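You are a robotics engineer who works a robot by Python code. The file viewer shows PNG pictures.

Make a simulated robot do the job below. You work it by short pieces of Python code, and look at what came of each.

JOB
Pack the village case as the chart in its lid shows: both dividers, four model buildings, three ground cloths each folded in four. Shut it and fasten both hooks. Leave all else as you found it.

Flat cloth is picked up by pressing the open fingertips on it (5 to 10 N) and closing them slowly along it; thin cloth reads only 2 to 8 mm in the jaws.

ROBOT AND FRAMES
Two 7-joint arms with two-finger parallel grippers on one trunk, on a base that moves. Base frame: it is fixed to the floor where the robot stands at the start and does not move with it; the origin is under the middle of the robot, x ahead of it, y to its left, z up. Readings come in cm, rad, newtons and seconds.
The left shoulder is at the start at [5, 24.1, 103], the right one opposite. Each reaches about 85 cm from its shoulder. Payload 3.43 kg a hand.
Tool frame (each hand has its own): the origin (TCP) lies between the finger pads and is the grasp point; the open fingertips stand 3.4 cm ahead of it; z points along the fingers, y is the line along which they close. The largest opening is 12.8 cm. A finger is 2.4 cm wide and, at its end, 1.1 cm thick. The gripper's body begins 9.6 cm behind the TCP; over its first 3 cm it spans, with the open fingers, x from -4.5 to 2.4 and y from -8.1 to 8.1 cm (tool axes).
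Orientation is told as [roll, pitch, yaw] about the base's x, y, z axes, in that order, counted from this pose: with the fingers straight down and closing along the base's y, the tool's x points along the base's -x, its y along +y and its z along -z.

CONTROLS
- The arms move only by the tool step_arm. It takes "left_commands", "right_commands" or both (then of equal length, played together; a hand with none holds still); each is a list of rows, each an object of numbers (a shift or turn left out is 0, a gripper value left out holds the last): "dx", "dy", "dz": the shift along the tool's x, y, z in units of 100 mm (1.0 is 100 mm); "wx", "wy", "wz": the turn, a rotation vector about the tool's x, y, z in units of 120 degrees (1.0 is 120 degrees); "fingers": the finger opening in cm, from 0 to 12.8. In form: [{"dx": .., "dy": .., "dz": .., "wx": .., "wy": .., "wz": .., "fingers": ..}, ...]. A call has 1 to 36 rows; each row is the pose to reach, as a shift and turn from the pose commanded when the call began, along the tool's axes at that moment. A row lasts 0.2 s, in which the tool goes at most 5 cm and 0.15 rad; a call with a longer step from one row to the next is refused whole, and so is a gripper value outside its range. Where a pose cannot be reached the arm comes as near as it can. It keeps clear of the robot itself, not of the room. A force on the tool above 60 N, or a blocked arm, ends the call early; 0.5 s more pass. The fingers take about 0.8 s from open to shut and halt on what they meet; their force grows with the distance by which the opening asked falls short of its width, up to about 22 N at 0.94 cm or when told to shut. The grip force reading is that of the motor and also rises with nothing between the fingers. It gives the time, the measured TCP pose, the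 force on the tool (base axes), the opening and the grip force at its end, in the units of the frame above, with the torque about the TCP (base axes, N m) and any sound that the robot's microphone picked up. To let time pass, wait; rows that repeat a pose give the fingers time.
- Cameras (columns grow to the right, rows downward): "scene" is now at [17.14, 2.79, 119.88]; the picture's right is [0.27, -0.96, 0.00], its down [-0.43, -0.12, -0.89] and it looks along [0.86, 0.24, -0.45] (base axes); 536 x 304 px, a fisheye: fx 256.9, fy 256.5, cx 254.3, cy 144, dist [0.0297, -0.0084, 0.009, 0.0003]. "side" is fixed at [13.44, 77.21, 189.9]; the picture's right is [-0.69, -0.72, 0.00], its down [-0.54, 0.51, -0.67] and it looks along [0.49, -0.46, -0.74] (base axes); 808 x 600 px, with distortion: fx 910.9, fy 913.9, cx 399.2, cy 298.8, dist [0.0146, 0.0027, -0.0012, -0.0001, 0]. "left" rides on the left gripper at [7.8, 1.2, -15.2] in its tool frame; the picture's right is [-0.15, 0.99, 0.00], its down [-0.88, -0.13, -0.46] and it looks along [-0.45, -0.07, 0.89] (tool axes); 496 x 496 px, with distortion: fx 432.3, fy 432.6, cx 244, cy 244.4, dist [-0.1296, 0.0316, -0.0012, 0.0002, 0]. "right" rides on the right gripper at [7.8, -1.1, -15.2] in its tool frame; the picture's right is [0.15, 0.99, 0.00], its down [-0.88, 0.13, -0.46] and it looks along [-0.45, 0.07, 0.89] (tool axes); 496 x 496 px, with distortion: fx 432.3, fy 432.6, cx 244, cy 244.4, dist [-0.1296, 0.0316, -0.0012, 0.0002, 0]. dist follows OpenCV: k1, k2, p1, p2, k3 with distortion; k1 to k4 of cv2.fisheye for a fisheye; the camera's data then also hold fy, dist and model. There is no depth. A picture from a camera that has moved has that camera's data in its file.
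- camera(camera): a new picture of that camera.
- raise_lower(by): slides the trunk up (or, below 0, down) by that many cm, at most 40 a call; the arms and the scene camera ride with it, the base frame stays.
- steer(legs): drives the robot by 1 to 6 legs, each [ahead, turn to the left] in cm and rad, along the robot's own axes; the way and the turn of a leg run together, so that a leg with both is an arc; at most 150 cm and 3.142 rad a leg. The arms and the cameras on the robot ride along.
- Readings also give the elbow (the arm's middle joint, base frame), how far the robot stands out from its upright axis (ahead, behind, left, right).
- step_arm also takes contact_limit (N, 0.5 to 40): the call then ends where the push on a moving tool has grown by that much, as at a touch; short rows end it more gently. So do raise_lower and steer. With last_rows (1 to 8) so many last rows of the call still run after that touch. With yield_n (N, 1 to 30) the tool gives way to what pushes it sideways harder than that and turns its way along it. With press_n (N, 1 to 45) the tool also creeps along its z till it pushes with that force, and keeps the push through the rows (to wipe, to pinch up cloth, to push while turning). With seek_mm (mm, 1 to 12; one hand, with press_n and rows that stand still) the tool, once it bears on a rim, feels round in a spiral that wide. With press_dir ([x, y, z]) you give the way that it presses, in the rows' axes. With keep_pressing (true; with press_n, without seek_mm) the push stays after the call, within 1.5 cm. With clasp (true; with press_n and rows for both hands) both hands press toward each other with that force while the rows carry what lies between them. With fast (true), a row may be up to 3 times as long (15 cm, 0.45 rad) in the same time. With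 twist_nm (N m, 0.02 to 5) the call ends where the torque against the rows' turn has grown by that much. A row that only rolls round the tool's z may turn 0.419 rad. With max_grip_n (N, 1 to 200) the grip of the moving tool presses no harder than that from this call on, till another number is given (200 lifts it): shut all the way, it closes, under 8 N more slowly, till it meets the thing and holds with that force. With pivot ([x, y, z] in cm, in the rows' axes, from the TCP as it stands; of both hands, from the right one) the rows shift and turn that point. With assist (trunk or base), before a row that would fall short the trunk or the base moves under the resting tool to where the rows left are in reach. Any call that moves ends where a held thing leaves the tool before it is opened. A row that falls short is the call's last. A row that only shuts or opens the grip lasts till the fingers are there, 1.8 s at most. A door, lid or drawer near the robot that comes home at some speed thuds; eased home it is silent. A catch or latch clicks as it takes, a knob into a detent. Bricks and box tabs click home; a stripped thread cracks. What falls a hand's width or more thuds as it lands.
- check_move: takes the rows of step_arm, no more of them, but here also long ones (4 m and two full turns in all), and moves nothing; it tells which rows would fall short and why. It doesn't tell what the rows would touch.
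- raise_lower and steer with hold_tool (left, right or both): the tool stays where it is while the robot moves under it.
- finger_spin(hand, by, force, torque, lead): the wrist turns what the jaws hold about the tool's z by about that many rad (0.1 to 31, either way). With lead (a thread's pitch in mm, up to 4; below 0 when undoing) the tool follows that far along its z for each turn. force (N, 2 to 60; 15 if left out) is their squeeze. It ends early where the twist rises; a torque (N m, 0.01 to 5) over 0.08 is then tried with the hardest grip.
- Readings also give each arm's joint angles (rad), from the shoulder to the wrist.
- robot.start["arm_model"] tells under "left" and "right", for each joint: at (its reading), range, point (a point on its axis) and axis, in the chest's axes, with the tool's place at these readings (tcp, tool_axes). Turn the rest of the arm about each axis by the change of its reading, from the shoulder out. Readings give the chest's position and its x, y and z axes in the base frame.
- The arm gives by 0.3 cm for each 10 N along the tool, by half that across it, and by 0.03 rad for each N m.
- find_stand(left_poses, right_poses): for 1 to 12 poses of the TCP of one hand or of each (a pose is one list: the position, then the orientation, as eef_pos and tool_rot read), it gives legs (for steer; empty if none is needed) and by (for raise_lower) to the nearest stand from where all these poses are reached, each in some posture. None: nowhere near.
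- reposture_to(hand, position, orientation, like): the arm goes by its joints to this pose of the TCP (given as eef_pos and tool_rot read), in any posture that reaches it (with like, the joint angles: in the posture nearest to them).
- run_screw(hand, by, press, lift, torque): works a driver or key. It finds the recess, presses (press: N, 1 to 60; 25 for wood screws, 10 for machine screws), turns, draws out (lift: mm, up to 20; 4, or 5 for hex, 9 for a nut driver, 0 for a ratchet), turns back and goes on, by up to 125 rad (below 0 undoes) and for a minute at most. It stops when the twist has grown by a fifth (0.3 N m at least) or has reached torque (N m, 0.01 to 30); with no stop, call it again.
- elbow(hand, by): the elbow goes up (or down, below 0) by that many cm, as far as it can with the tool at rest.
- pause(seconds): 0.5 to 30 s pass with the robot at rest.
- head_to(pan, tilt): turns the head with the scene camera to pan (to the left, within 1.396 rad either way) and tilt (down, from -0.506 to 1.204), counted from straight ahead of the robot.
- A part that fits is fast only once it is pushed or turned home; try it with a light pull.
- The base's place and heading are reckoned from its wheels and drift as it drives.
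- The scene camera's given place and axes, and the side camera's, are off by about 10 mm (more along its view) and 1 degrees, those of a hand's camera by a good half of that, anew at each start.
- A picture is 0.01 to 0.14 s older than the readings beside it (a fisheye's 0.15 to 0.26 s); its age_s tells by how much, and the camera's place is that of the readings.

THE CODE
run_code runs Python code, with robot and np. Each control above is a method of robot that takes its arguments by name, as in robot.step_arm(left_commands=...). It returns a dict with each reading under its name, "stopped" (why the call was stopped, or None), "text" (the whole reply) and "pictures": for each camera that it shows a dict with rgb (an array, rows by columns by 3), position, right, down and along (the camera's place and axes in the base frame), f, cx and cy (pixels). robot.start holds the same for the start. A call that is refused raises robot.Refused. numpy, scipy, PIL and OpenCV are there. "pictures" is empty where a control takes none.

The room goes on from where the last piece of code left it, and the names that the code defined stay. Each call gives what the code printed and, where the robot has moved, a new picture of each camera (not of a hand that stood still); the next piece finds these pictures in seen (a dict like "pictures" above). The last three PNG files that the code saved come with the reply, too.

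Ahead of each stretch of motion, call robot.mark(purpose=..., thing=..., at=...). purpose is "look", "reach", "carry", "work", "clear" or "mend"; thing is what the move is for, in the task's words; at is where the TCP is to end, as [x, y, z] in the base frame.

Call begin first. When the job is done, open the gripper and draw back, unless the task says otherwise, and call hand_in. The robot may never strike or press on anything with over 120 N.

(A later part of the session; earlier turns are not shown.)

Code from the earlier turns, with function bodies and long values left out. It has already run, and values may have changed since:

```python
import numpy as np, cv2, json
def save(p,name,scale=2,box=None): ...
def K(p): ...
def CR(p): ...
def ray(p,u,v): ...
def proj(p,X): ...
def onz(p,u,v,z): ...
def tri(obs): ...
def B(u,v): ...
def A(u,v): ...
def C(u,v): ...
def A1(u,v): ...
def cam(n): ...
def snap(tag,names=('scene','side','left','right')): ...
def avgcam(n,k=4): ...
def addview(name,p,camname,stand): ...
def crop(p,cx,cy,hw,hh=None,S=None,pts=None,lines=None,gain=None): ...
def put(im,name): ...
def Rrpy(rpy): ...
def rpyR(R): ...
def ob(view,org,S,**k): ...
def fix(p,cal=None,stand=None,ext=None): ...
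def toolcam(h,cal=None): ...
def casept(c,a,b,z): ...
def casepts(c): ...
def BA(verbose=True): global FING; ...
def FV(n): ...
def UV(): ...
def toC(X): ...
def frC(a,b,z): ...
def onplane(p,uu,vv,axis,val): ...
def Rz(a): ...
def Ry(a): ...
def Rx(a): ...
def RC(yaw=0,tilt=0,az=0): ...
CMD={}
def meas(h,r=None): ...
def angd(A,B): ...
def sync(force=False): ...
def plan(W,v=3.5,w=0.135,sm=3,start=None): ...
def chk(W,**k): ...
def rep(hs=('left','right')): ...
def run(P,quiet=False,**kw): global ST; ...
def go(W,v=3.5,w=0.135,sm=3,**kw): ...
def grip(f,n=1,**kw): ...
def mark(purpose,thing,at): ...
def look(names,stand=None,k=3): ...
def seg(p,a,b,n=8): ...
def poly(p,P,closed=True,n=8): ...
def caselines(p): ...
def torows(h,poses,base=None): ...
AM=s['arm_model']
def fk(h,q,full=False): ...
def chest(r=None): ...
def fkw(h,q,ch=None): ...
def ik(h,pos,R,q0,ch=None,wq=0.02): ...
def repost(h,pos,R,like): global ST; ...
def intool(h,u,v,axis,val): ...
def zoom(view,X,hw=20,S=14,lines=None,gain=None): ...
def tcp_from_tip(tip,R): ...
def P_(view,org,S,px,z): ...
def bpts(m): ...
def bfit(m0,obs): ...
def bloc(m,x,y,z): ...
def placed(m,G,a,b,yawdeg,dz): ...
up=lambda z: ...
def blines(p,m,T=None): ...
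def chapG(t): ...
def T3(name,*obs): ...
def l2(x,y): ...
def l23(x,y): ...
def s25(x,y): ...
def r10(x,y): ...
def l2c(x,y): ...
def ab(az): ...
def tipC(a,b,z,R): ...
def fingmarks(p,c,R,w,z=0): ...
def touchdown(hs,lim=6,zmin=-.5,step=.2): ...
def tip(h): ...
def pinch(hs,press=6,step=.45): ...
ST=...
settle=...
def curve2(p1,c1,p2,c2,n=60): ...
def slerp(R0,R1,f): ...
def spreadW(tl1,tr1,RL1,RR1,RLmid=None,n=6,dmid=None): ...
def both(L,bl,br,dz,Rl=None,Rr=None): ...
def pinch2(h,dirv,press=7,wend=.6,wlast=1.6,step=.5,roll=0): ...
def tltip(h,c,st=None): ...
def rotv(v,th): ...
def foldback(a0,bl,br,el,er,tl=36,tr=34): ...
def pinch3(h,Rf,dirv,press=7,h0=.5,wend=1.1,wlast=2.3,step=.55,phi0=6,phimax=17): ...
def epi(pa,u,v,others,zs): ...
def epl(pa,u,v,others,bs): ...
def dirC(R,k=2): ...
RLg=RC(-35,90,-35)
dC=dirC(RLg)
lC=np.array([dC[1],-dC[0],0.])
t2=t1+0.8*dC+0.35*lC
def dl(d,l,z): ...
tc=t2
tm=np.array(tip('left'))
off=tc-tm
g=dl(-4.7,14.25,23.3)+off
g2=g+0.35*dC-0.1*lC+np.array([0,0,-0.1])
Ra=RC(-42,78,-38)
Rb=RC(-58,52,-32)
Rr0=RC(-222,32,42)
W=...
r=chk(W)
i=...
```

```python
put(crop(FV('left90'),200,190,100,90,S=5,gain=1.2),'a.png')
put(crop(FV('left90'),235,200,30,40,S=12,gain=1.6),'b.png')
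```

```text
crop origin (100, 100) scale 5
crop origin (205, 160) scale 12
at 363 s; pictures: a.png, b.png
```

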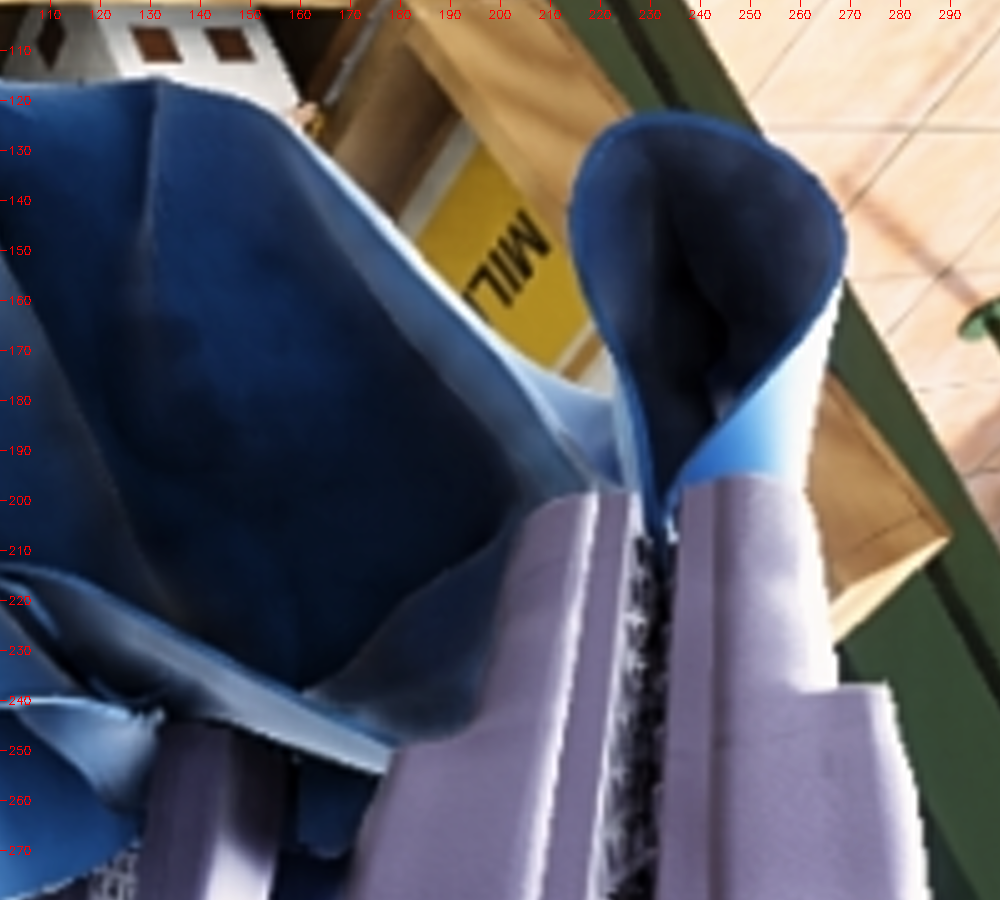

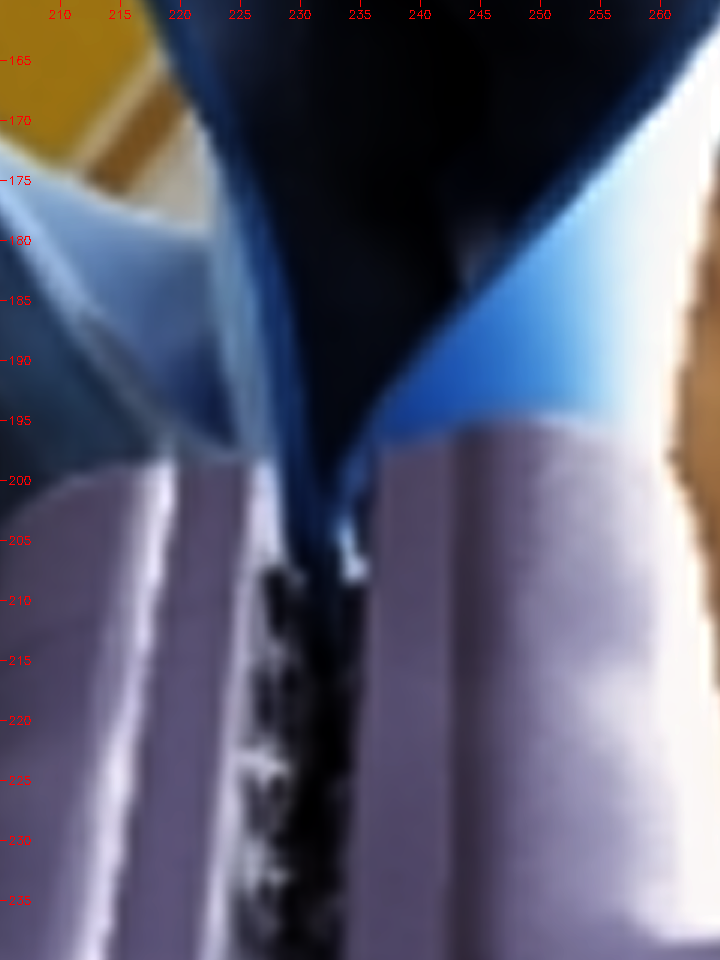

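```python
tl_=np.array([-1.5,-23,36])+2.0*np.array([-0.25,-0.85,0.46])
mark('mend','blue ground cloth',tipC(*tl_,Rb))
r=go({'left':[(tipC(*tl_,Rb),Rb,0)]},v=0.4,sm=1,max_grip_n=5)
i=look(['side','left','right','scene'])
rep()
put(crop(FV('left%d'%i),200,190,100,90,S=5,gain=1.2),'a.png')
```

```text
off left 0.46 0.008
t 364.3 stopped: None []
left C [ -4.06 -25.92  38.44] rpy [ 28.8 -44.8 -70.2] F [2.1, -2.8, -3.3] w 0.22 g 3.9 q [0.168, 2.187, 0.284, 1.857, 2.456, -0.892, -0.641] elb [-47. -46.  46.]
views 91
t 364.3 stopped: None []
left C [ -4.06 -25.92  38.44] rpy [ 28.8 -44.8 -70.2] F [2.1, -2.8, -3.3] w 0.22 g 3.9 q [0.168, 2.187, 0.284, 1.857, 2.456, -0.892, -0.641] elb [-47. -46.  46.]
right C [-0.37 -7.78 32.54] rpy [-32.    3.  137.1] F [-1.3, 1.4, 1.0] w 0.54 g 22.5 q [2.337, 0.051, -1.806, 1.244, -1.016, 1.15, 1.901] elb [-24.  27.  48.]
crop origin (100, 100) scale 5
at 365 s; pictures: scene, left, side, a.png
```

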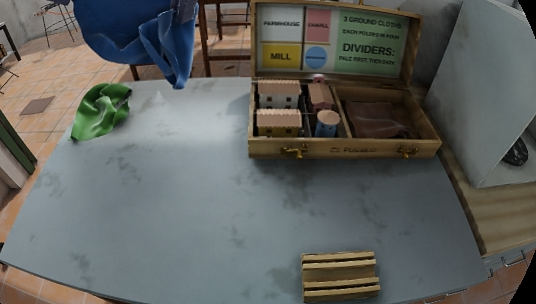

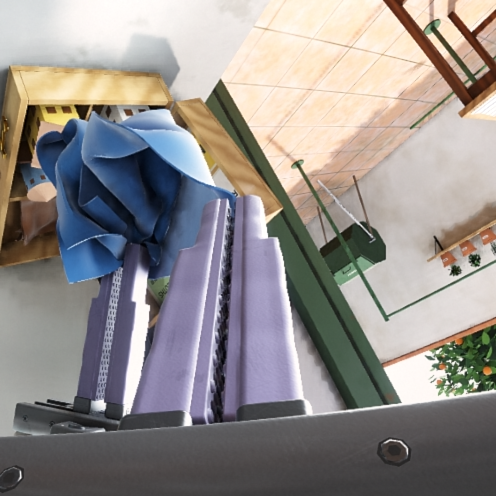

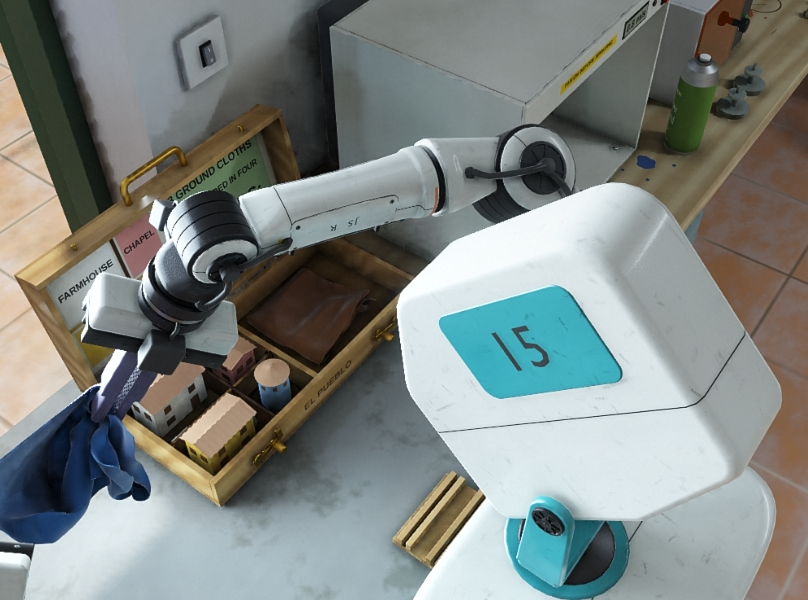

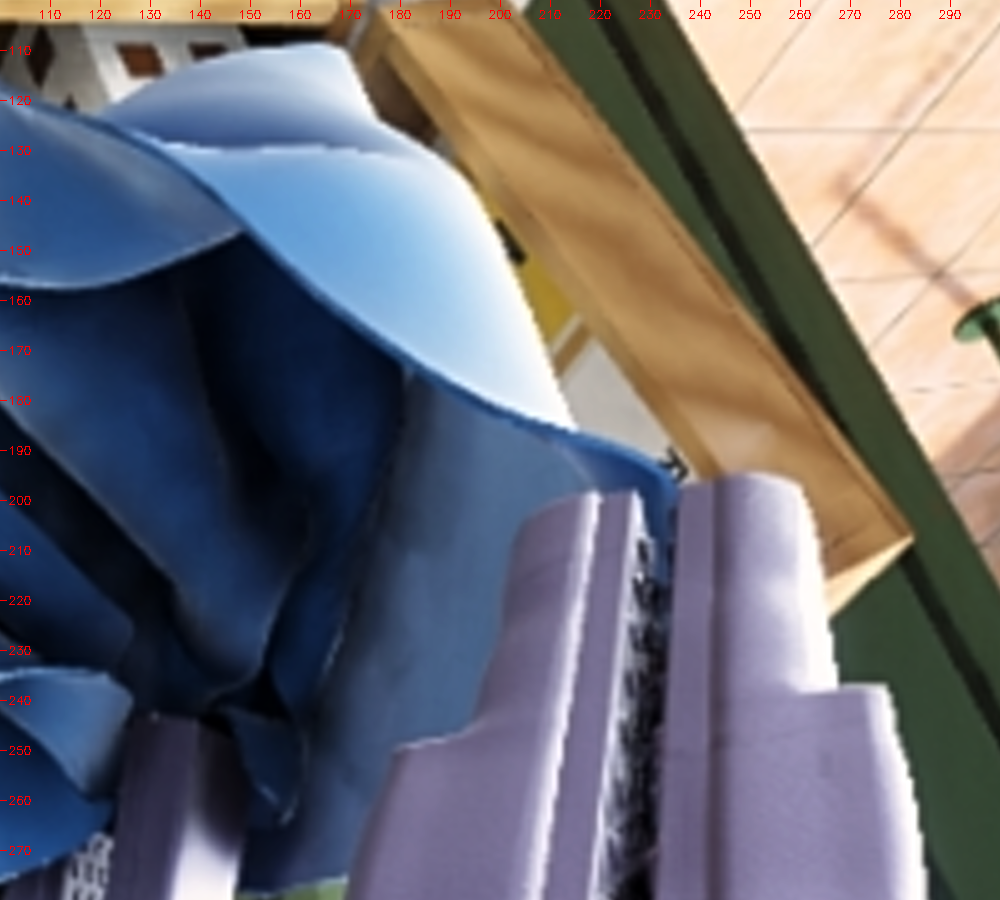

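```python
RLh=RC(-90,22,0); RW=RC(-112,85,68)
Rr1=RC(-205,38,48); Rr2=RC(-160,62,60)
W={'left':[(tipC(-2,-24.5,38,RC(-64,46,-28)),RC(-64,46,-28),0),(tipC(-3,-22,41,RC(-78,33,-18)),RC(-78,33,-18),0),(tipC(-4,-19,42.5,RLh),RLh,0)],
   'right':[(tipC(-0.5,-5,34,Rr1),Rr1,2.2),(tipC(-5,-1,29,Rr2),Rr2,2.2),(tipC(-10,0,21,RW),RW,2.2)]}
r=chk(W)
if 'short' not in r['text']:
    grip({'left':0},max_grip_n=200)
    mark('clear','blue ground cloth',tipC(-10,0,21,RW))
    grip({'right':2.2})
    go(W,v=2.5)
    settle()
    i=look(['side','left','right','scene'])
    rep()
    put(crop(FV('right%d'%i),248,248,248,248,S=2,gain=1.1),'a.png')
```

```text
17 rows: every row is in reach
  off left 0.42 0.01
t 365.4 stopped: None []
left C [ -4.04 -25.96  38.49] rpy [ 28.8 -44.7 -69.8] F [2.4, -3.8, -3.9] w 0.18 g 21.8 q [0.169, 2.194, 0.281, 1.857, 2.454, -0.89, -0.632] elb [-47. -46.  46.]
t 366.3 stopped: None []
right C [-0.31 -7.68 32.5 ] rpy [-31.9   3.  137. ] F [-0.6, -0.4, 0.0] w 2.23 g 0.1 q [2.335, 0.052, -1.808, 1.244, -1.018, 1.15, 1.899] elb [-24.  27.  48.]
  off left 0.45 0.007
t 370.4 stopped: None []
left C [ -5.03 -18.87  45.08] rpy [ 21.7   0.2 -89.8] F [1.2, 0.2, -2.3] w 0.18 g 22.1 q [-0.618, 2.56, 1.471, 1.274, 1.969, -1.92, -0.824] elb [-30. -36.  49.]
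right C [-11.21   3.2   20.82] rpy [  -1.3   85.3 -113.5] F [0.3, 0.9, 0.8] w 2.23 g 0.0 q [1.365, 1.061, -1.52, 2.368, -2.793, 0.129, 1.066] elb [-30.  53.  24.]
settled after 16
views 92
t 370.4 stopped: None []
left C [ -5.03 -18.87  45.08] rpy [ 21.7   0.2 -89.8] F [1.2, 0.2, -2.3] w 0.18 g 22.1 q [-0.618, 2.56, 1.471, 1.274, 1.969, -1.92, -0.824] elb [-30. -36.  49.]
right C [-11.21   3.2   20.82] rpy [  -1.3   85.3 -113.5] F [0.3, 0.9, 0.8] w 2.23 g 0.0 q [1.365, 1.061, -1.52, 2.368, -2.793, 0.129, 1.066] elb [-30.  53.  24.]
crop origin (0, 0) scale 2
at 377 s; pictures: scene, right, left, side, a.png
```

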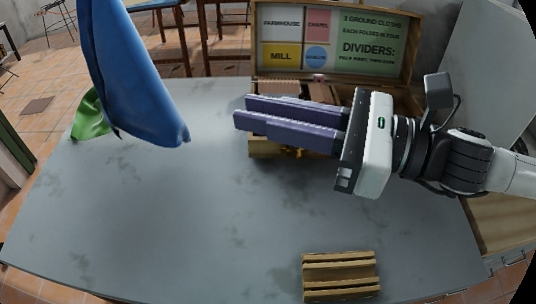

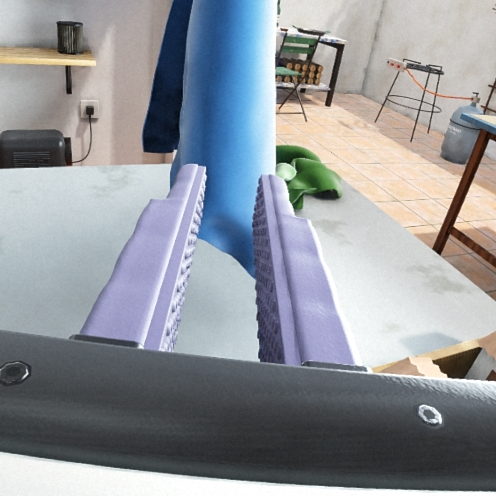

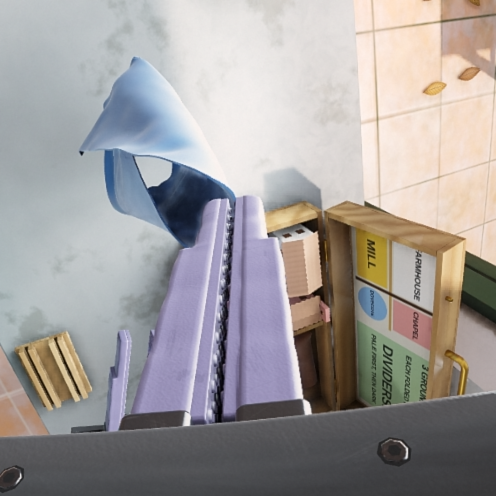

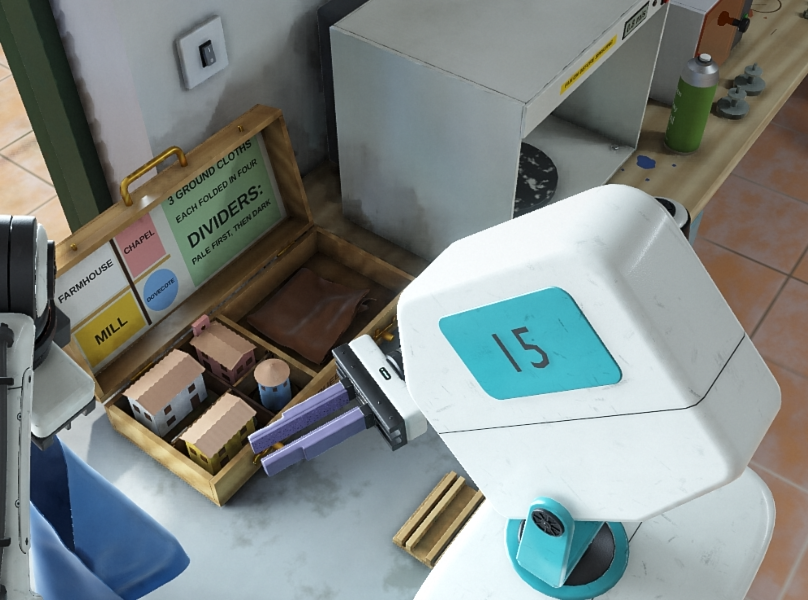

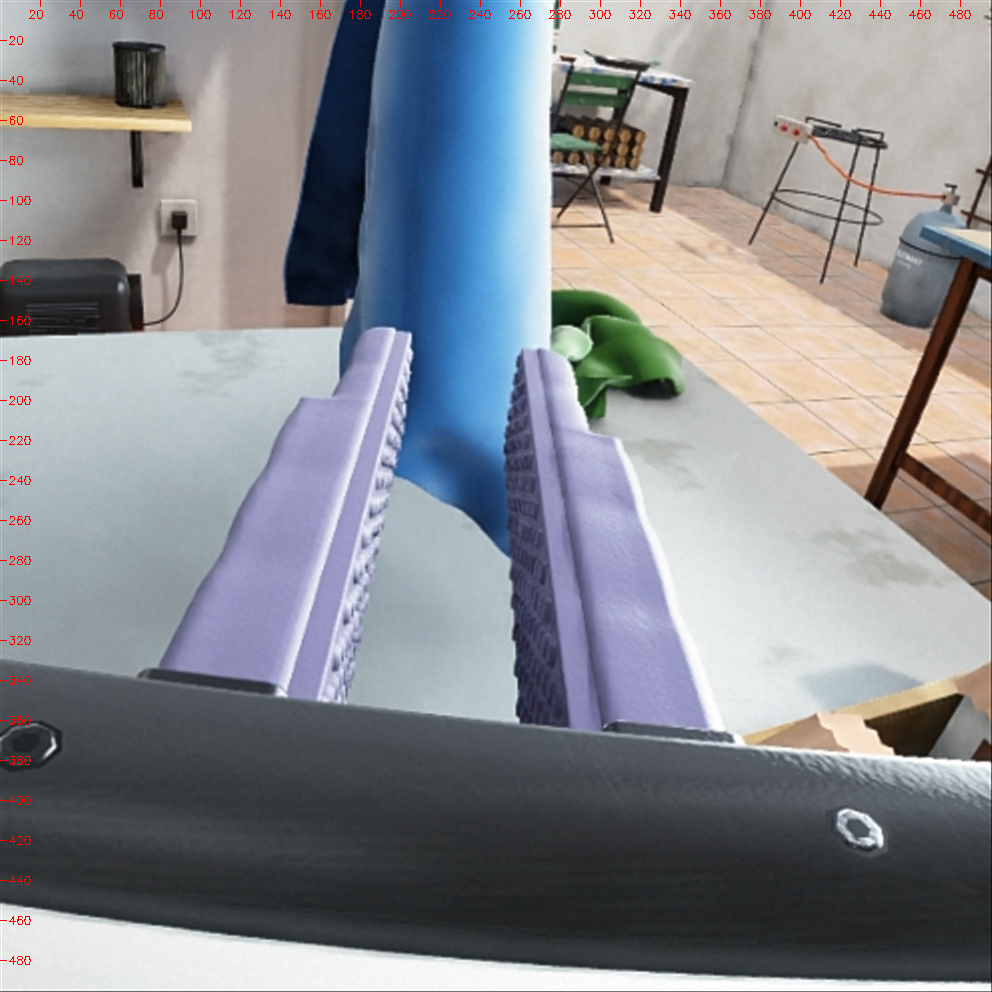

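```python
put(crop(FV('left92'),160,150,100,110,S=5,gain=1.0),'a.png')
put(crop(FV('scene92'),135,78,70,78,S=7,gain=1.4),'b.png')
put(crop(FV('side92'),110,515,110,85,S=5,gain=1.2),'c.png')
```

```text
crop origin (60, 40) scale 5
crop origin (65, 0) scale 7
crop origin (0, 430) scale 5
at 377 s; pictures: a.png, b.png, c.png
```

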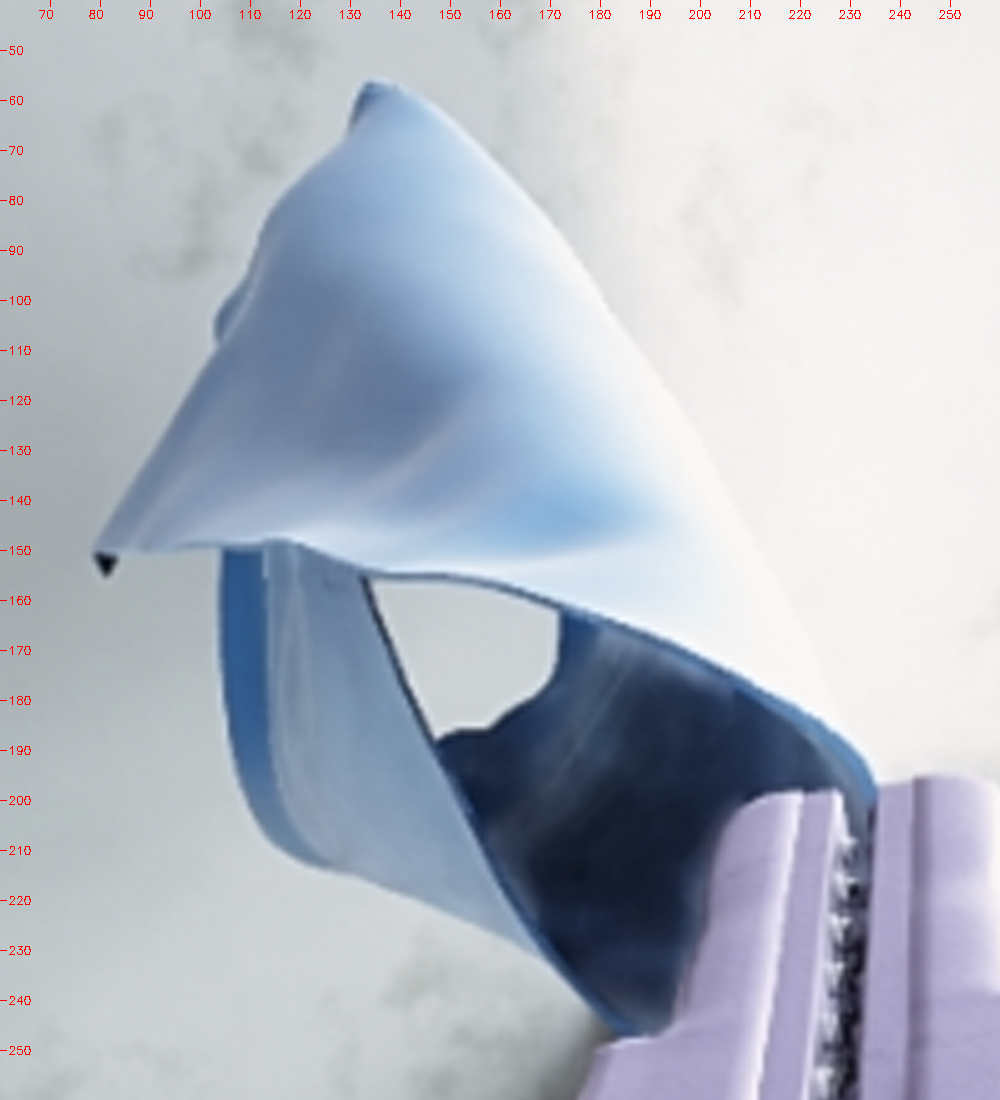

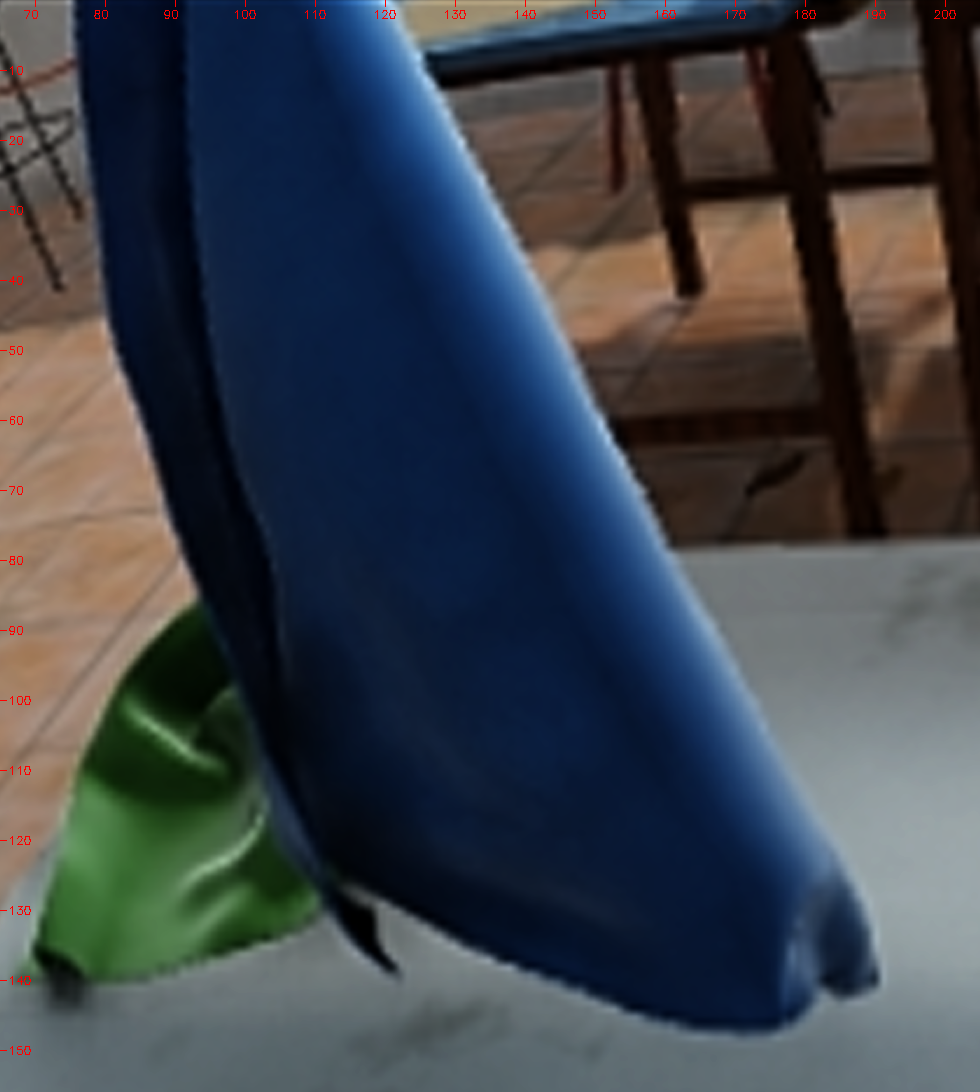

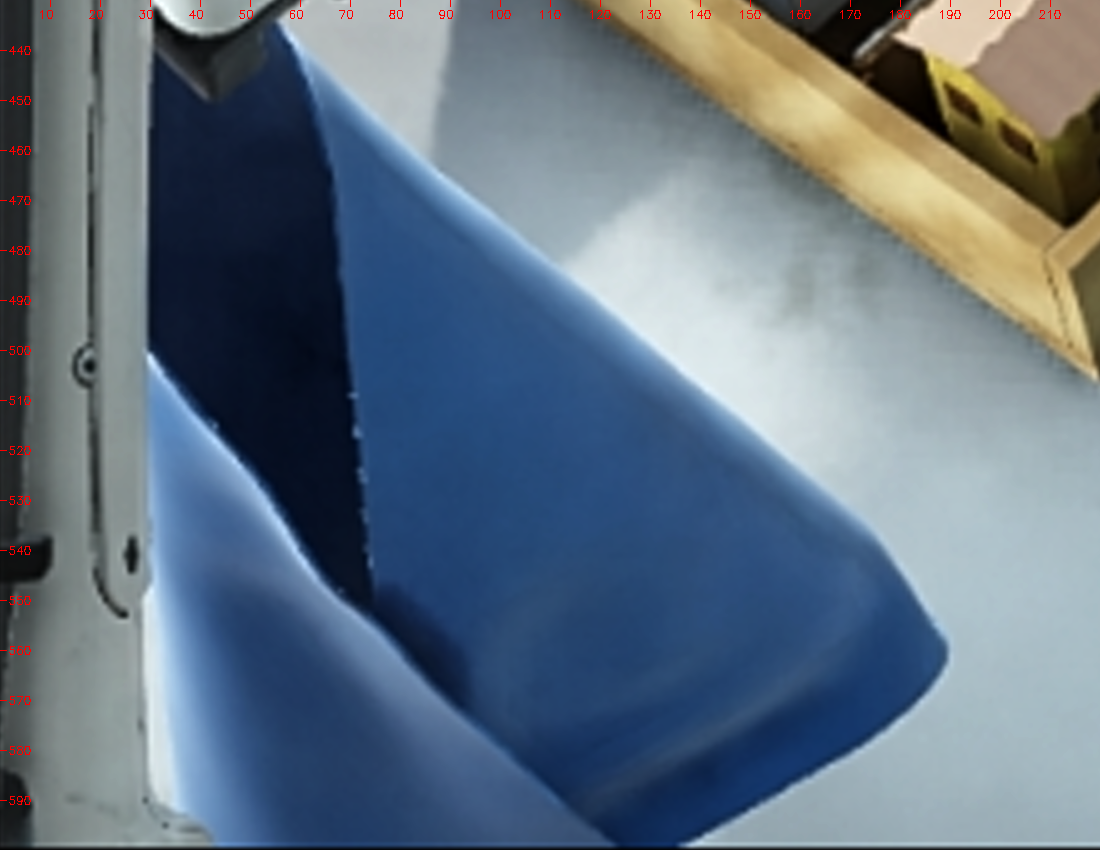

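```python
Kc=T3('K',('left92',81,154),('scene92',122,139))
T3('K r1',('left92',81,154),('scene92',122,139),('right92',143,151))
T3('K r2',('left92',81,154),('scene92',122,139),('right92',172,152))
T3('K2',('left92',79,150),('scene92',118,130),('right92',143,151))
T3('lobe',('scene92',190,140),('side92',189,560))
T3('lobe2',('scene92',176,147),('right92',200,237),('left92',108,200))
print(tip('left'))
L2=FV('left92');S2=FV('scene92');R2_=FV('right92');D2=FV('side92')
eL=[(234,197),(222,184),(200,172),(170,160),(150,154),(132,153),(118,148),(100,149),(80,150)]
eS=[(76,0),(78,20),(80,45),(86,63),(92,82),(100,101),(106,118),(113,130),(122,139)]
print(curve2(S2,eS,L2,eL))
eR=[(170,0),(162,30),(154,70),(147,110),(142,135),(143,151)]
print(curve2(R2_,eR,L2,eL))
eL2=[(186,247),(168,230),(155,203),(147,188),(138,168),(132,153),(125,135)]
eS2=[(92,0),(93,25),(96,50),(100,70),(104,82),(105,95),(109,115)]
print(curve2(S2,eS2,L2,eL2))
print(curve2(D2,[(57,435),(65,460),(69,490),(72,520),(74,548)],L2,eL2))
put(crop(R2_,190,120,70,120,S=4,gain=1.5),'a.png')
```

```text
K [-10.  -18.4  15.6] [0.11 0.11]
K r1 [-10.2 -18.4  15.7] [0.24 0.03 0.22]
K r2 [ -9.3 -18.5  15.5] [0.72 0.69 1.3 ]
K2 [-10.  -18.9  16.2] [0.07 0.8  0.77]
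lobe [-6.5 -9.8 10.5] [1.02 1.02]
lobe2 [ -7.9 -11.4  11.3] [0.3  0.72 0.97]
[ -3.78 -18.88  42.14]
[[ -5.34 -20.99  36.02   0.02]
 [ -6.24 -20.95  33.48   0.02]
 [ -7.46 -21.01  30.37   0.  ]
 [ -8.02 -20.67  27.87   0.04]
 [ -8.73 -20.32  25.23   0.08]
 [ -9.34 -19.89  22.35   0.02]
 [ -9.91 -19.59  19.75   0.22]
 [-10.01 -19.22  17.5    0.34]
 [ -9.94 -18.7   15.38   0.04]]
[[ -8.34 -20.62  27.33   0.02]
 [ -8.91 -20.31  25.1    0.02]
 [ -9.51 -19.87  22.06   0.08]
 [ -9.94 -19.37  18.92   0.16]
 [-10.16 -19.04  16.89   0.52]
 [-10.15 -18.8   15.57   0.42]]
[[ -6.16 -17.96  35.61   0.06]
 [ -6.26 -18.82  32.37   0.  ]
 [ -6.21 -19.7   28.75   0.02]
 [ -6.1  -20.37  25.51   0.04]
 [ -6.03 -20.48  23.42   0.06]
 [ -6.23 -20.52  21.52   1.02]
 [ -6.47 -20.4   18.27   2.32]]
[[ -5.66 -16.97  40.22   0.92]
 [ -5.93 -17.08  37.56   0.04]
 [ -6.13 -17.98  34.09   0.  ]
 [ -6.2  -18.99  30.35   0.  ]
 [ -6.13 -20.    26.56   0.  ]]
crop origin (120, 0) scale 4
at 377 s; pictures: a.png
```

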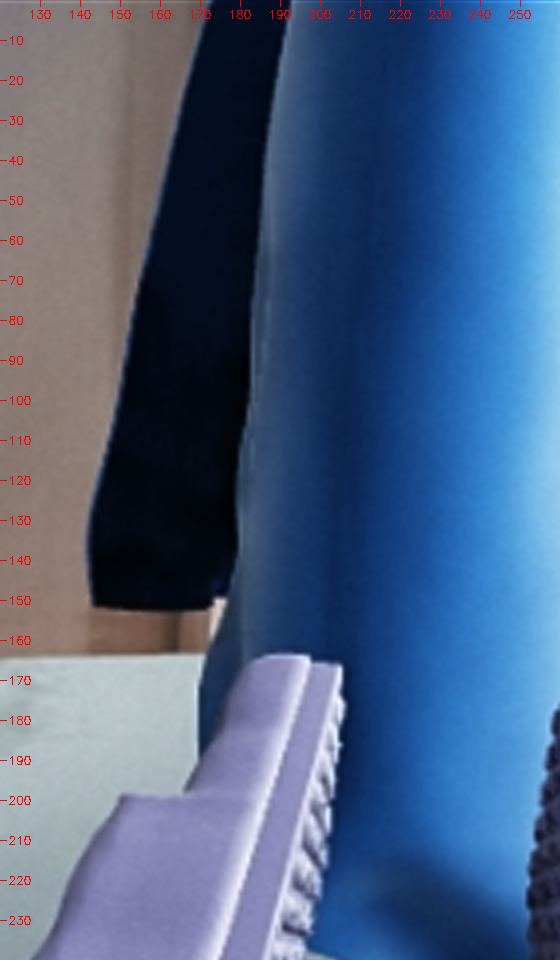

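```python
for uv in [(80,150),(92,130),(104,109),(112,85),(135,57)]:
    print(uv,[np.round(onplane(L2,*uv,2,z),1).tolist() for z in (15.6,14,12)])
```

```text
(80, 150) [[-9.9, -18.8, 15.6], [-10.0, -18.5, 14.0], [-10.0, -18.1, 12.0]]
(92, 130) [[-8.3, -20.3, 15.6], [-8.3, -20.1, 14.0], [-8.3, -19.8, 12.0]]
(104, 109) [[-6.7, -22.0, 15.6], [-6.7, -21.8, 14.0], [-6.6, -21.6, 12.0]]
(112, 85) [[-5.5, -23.9, 15.6], [-5.3, -23.8, 14.0], [-5.2, -23.7, 12.0]]
(135, 57) [[-2.8, -26.0, 15.6], [-2.5, -26.0, 14.0], [-2.3, -25.9, 12.0]]
at 377 s; pictures: none, as the robot has not moved
```

```python
azr=55; RRg=RC(azr-180,88,azr); dR=dirC(RRg)
Eg=np.array([-10.1,-19.0,17.4]); g=Eg+2*dR; pre=Eg-5*dR
W={'right':[(tipC(-13,-7,19,RC(-119,87,61)),RC(-119,87,61),2.2),(tipC(*pre,RRg),RRg,2.2)]}
r=chk(W)
if 'short' not in r['text']:
    mark('reach','blue ground cloth',tipC(*g,RRg))
    go(W,v=3)
    i=look(['scene','left','right'])
    print(tip('right'))
    R3=FV('right%d'%i)
    print(proj(R3,frC(*Kc)),proj(R3,frC(*Eg)))
    put(crop(R3,230,170,110,130,S=4,gain=1.4),'a.png')
    put(crop(FV('left%d'%i),90,170,80,90,S=5,gain=1.0),'b.png')
    put(crop(FV('scene%d'%i),135,130,50,40,S=10,gain=1.3),'c.png')
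```

```text
7 rows: right hand would fall short: row 6, 7 (row 6: the arm would meet the robot's body; short by 1.9 cm and 0.017 rad; another posture of the arm reaches the last pose; with assist the robot looks for a place from which the rows are in reach)
at 377 s; pictures: scene, side
```

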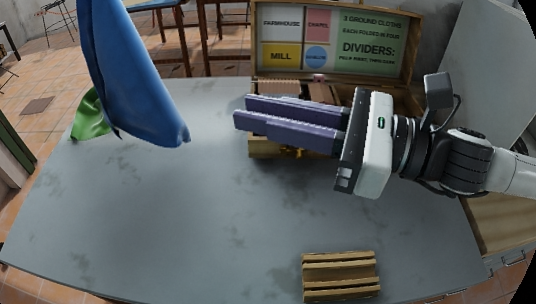

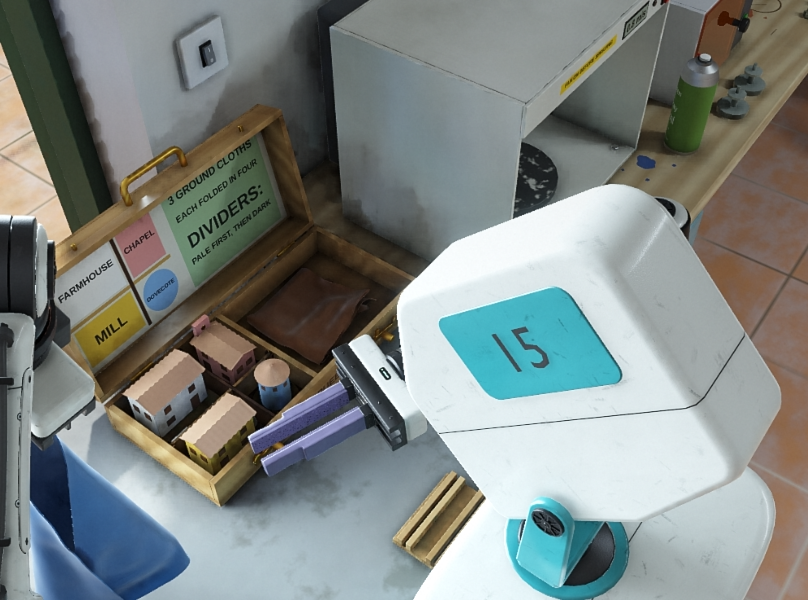

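```python
for azr in [62,65,68,72]:
    RRg=RC(azr-180,88,azr); dR=dirC(RRg); nR=np.array([-dR[1],dR[0],0])
    g=Eg+2*dR-0.3*nR; pre=g-7*dR
    W={'right':[(tipC(*pre,RRg),RRg,2.4),(tipC(*g,RRg),RRg,2.4)]}
    r=chk(W)
    if 'short' not in r['text']: break
print(azr,g,pre,nR)
if 'short' not in r['text']:
    mark('reach','blue ground cloth',tipC(*g,RRg))
    go({'right':W['right'][:1]},v=3)
    i=look(['scene','left','right'])
    print(tip('right'))
    R3=FV('right%d'%i)
    print(proj(R3,frC(*Kc)),proj(R3,frC(*Eg)))
    put(crop(R3,230,170,110,130,S=4,gain=1.4),'a.png')
    put(crop(FV('left%d'%i),90,170,80,90,S=5,gain=1.0),'b.png')
    put(crop(FV('scene%d'%i),135,130,50,40,S=10,gain=1.3),'c.png')
```

```text
9 rows: every row is in reach
62 [ -9.42635177 -20.90557512  17.33020101] [-12.71065078 -14.72870705  17.57449748] [0.88240973 0.46918557 0.        ]
t 379.3 stopped: stopped in row 8 (right hand): the arm was blocked (forearm on something outside); the commanded pose is now the measured one []
right C [-13.4   -8.45  18.  ] rpy [ 18.4  87.4 -98.2] F [-0.3, -0.6, 0.0] w 2.23 g 0.1 q [0.7, 0.464, -1.079, 2.327, -2.852, 0.656, 0.579] elb [-27.  40.   6.]
views 93
[-11.88 -11.48  18.07]
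[[204.62533134 182.82945441]] [[203.76486305 151.57485985]]
crop origin (120, 40) scale 4
crop origin (10, 80) scale 5
crop origin (85, 90) scale 10
at 382 s; pictures: scene, right, side, a.png, b.png, c.png
```

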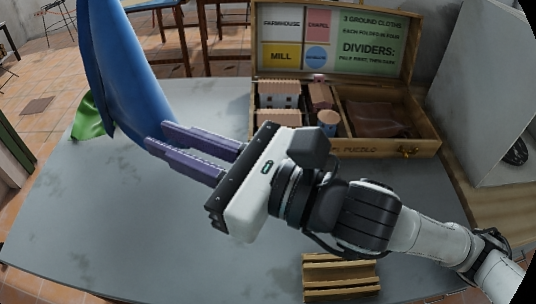

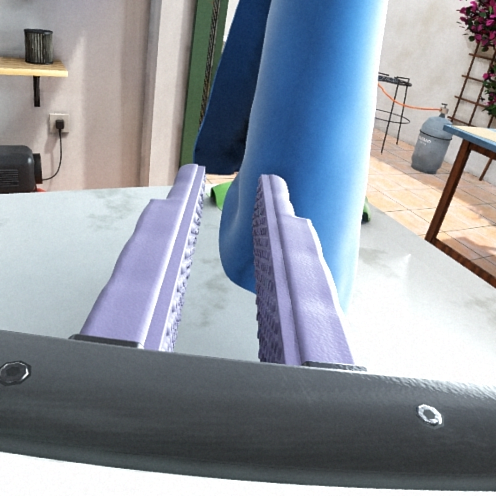

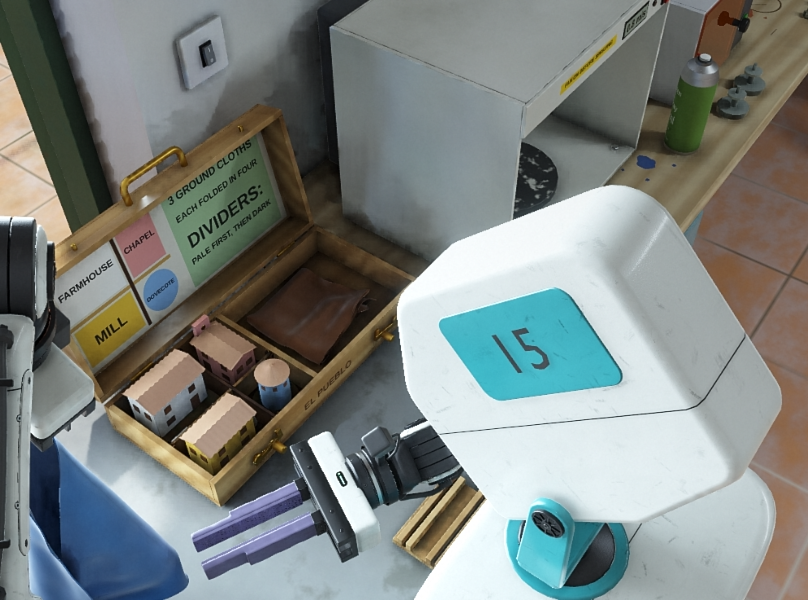

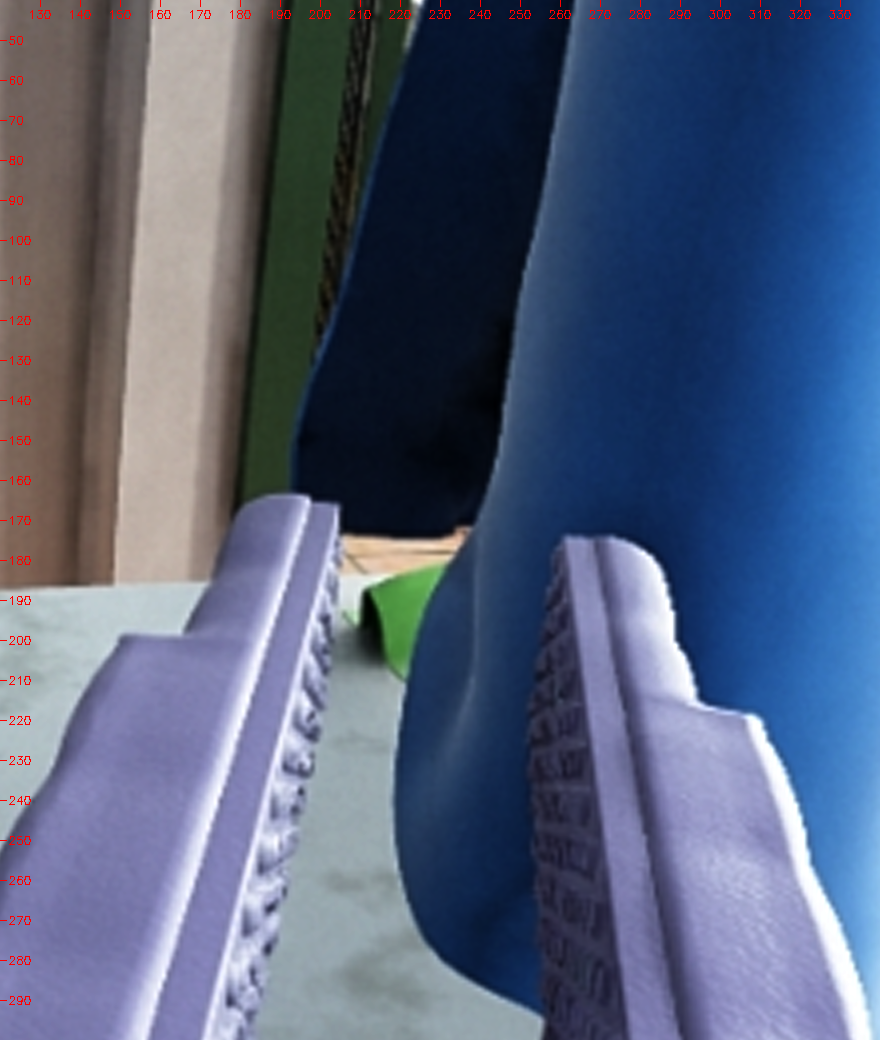

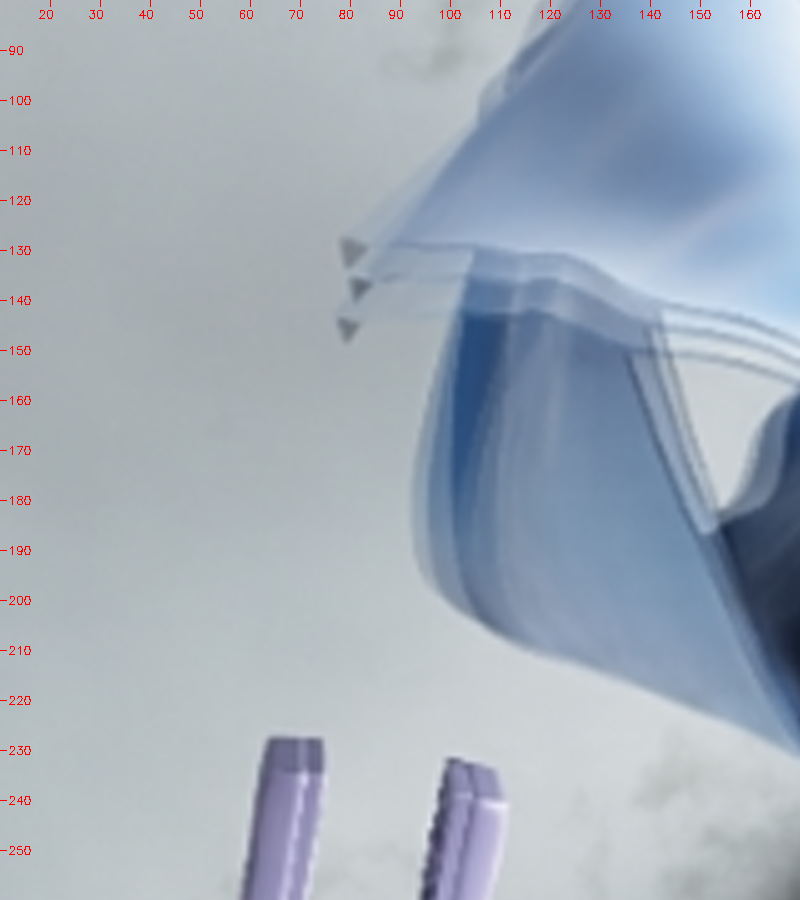

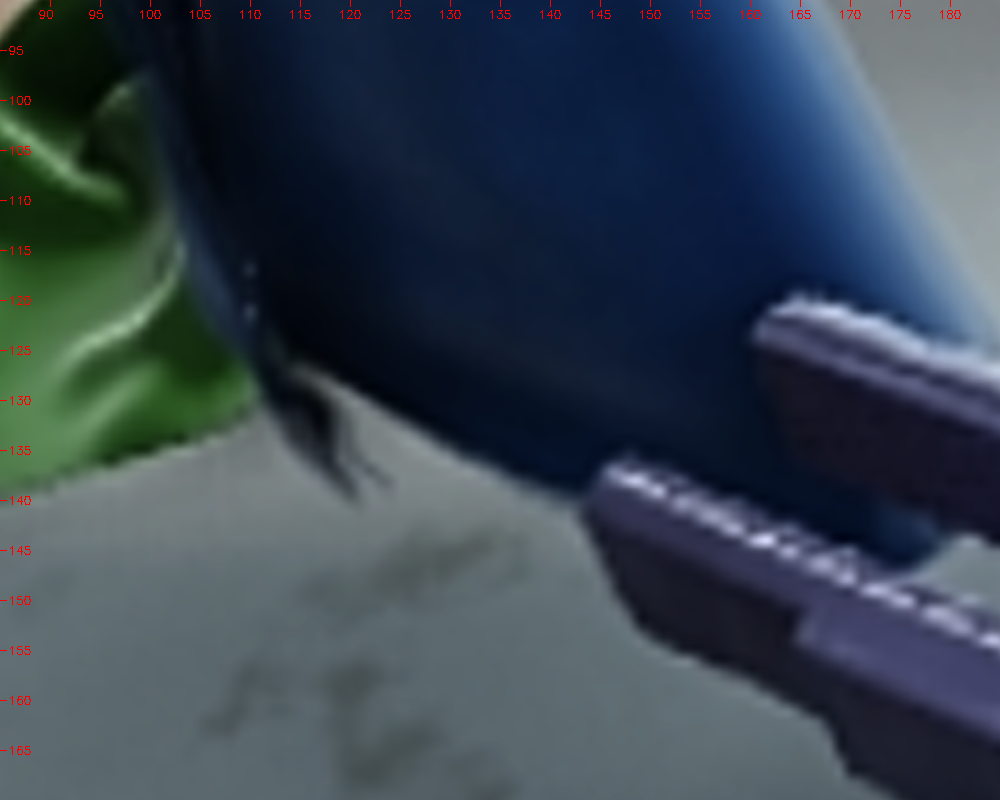

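```python
mark('mend','right elbow',meas('right')[0] if isinstance(meas('right'),tuple) else CMD['right'][0])
r=robot.elbow(hand='right',by=20)
print(r['text'][:1500])
```

```text
t: 382.4
left_eef_pos: [65.24, 70.88, 131.28]
left_tool_rot: [0.38, 0.004, -1.41]
left_contact_force: [1.3, -0.3, -3.7]
left_wrist_torque: [0.07, -0.1, 0.02]
left_width: 0.18
left_grip_force: 21.8
left_joint angles: [-0.616, 2.559, 1.468, 1.276, 1.97, -1.916, -0.824]
left_elbow: [37.9, 84.3, 135.1]
right_eef_pos: [58.7, 59.18, 104.2]
right_tool_rot: [0.3, 1.526, -1.578]
right_contact_force: [-0.3, -0.7, 0.0]
right_wrist_torque: [-0.11, 0.27, -0.19]
right_width: 2.23
right_grip_force: 0.1
right_joint angles: [0.702, 0.464, -1.079, 2.328, -2.852, 0.658, 0.581]
right_elbow: [52.4, 9.7, 92.0]
right hand out of reach, approached as far as the arm can: row 1
the right forearm leant on something, up to 12 N
trunk travel left (down, up): [-30.3, 9.8]
robot x, y, heading: [23.27, 41.88, 0.147]
stands out: [48.0, 28.0, 46.0, 43.0]
chest position: [23.1, 42.17, 113.17]
chest axes: [[0.9891, 0.1474, 0.0005], [-0.1474, 0.9891, -0.0006], [-0.0006, 0.0005, 1.0]]
head pan, tilt: [0.002, 0.798]
stops so far: 1
at 382 s; pictures: scene, side
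```

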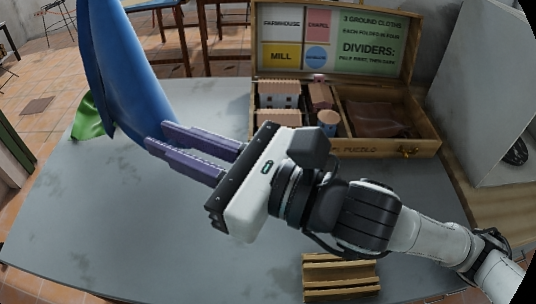

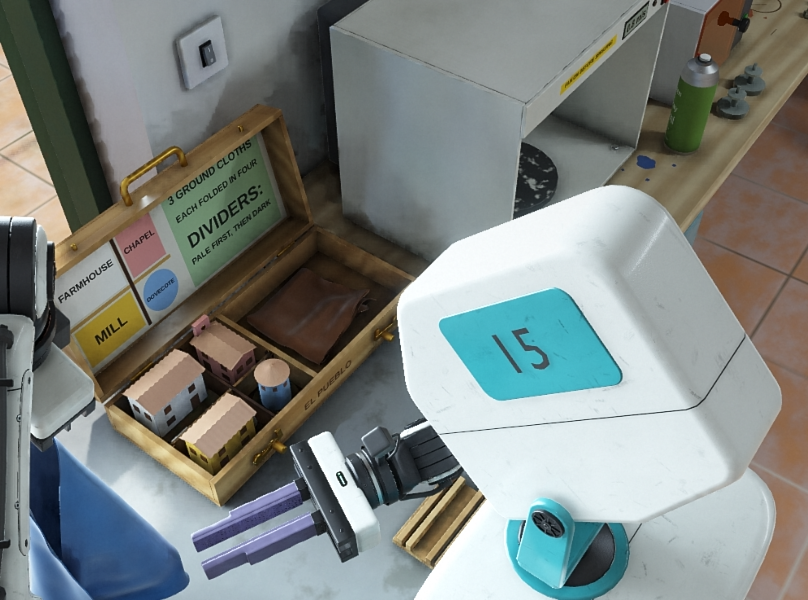

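```python
ST=r; sync()
print(np.round(AM['right']['range'],2)); print(np.round(AM['left']['range'],2))
rng=np.random.default_rng(0)
def elbowC(h,q):
    P,RR,J=fkw(h,q); return np.array(toC(J[3]))
def sols(h,pos,R,n=60,zmin=-99):
    rg=np.array(AM[h]['range']); out=[]
    for k in range(n):
        q0=rng.uniform(rg[:,0],rg[:,1]); q,e=ik(h,pos,R,q0)
        if e<0.1:
            E=elbowC(h,q)
            if E[2]>zmin: out.append((np.round(q,2),np.round(E)))
    out.sort(key=lambda x:-x[1][2])
    return out
print(elbowC('right',np.array(r['right_joint angles'])))
for q,E in sols('right',tipC(*g,RRg),RRg,80,8): print(q,E)
```

```text
[[-1.15  2.97]
 [-0.4   2.57]
 [-2.57  2.57]
 [ 0.03  2.51]
 [-2.86  2.86]
 [-2.01  2.01]
 [-3.    3.  ]]
[[-1.15  2.97]
 [-0.4   2.57]
 [-2.57  2.57]
 [ 0.03  2.51]
 [-2.86  2.86]
 [-2.01  2.01]
 [-3.    3.  ]]
[-27.38330996  39.51798053   5.86534205]
[ 2.34 -0.38 -2.47  2.04 -0.37 -1.2  -0.13] [-25.  15.  46.]
[ 2.34 -0.38 -2.47  2.04 -0.37 -1.2  -0.13] [-25.  15.  46.]
[ 2.34 -0.38 -2.47  2.04 -0.37 -1.2  -0.13] [-25.  15.  46.]
[ 2.34 -0.38 -2.47  2.04 -0.37 -1.2  -0.13] [-25.  15.  46.]
[ 2.02 -0.06 -2.24  2.04 -0.43 -1.02 -0.61] [-18.  24.  39.]
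[ 1.88  0.04 -2.13  2.04 -0.43 -0.94 -0.8 ] [-17.  27.  35.]
[ 1.83  0.07 -2.1   2.04 -0.42 -0.92 -0.87] [-16.  28.  34.]
[ 1.77  0.1  -2.05  2.04  2.73  0.89  2.2 ] [-16.  29.  32.]
[ 1.73  0.12 -2.02  2.04 -0.41 -0.88 -1.  ] [-16.  29.  31.]
[ 1.45  0.21 -1.77  2.04 -0.32 -0.77 -1.39] [-16.  32.  23.]
[ 1.44  0.22 -1.76  2.04 -0.31 -0.76 -1.41] [-16.  32.  23.]
[ 1.41  0.22 -1.74  2.04  2.84  0.75  1.69] [-16.  32.  22.]
[ 1.41  0.22 -1.74  2.04  2.84  0.75  1.69] [-16.  32.  22.]
[ 1.41  0.22 -1.74  2.04  2.84  0.75  1.69] [-16.  32.  22.]
[ 1.41  0.22 -1.74  2.04  2.84  0.75  1.69] [-16.  32.  22.]
[ 1.12  0.23 -1.48  2.04 -0.14 -0.69 -1.89] [-19.  32.  14.]
[ 1.06  0.23 -1.44  2.04 -0.11 -0.68 -1.97] [-20.  32.  12.]
at 382 s; pictures: none, as the robot has not moved
```

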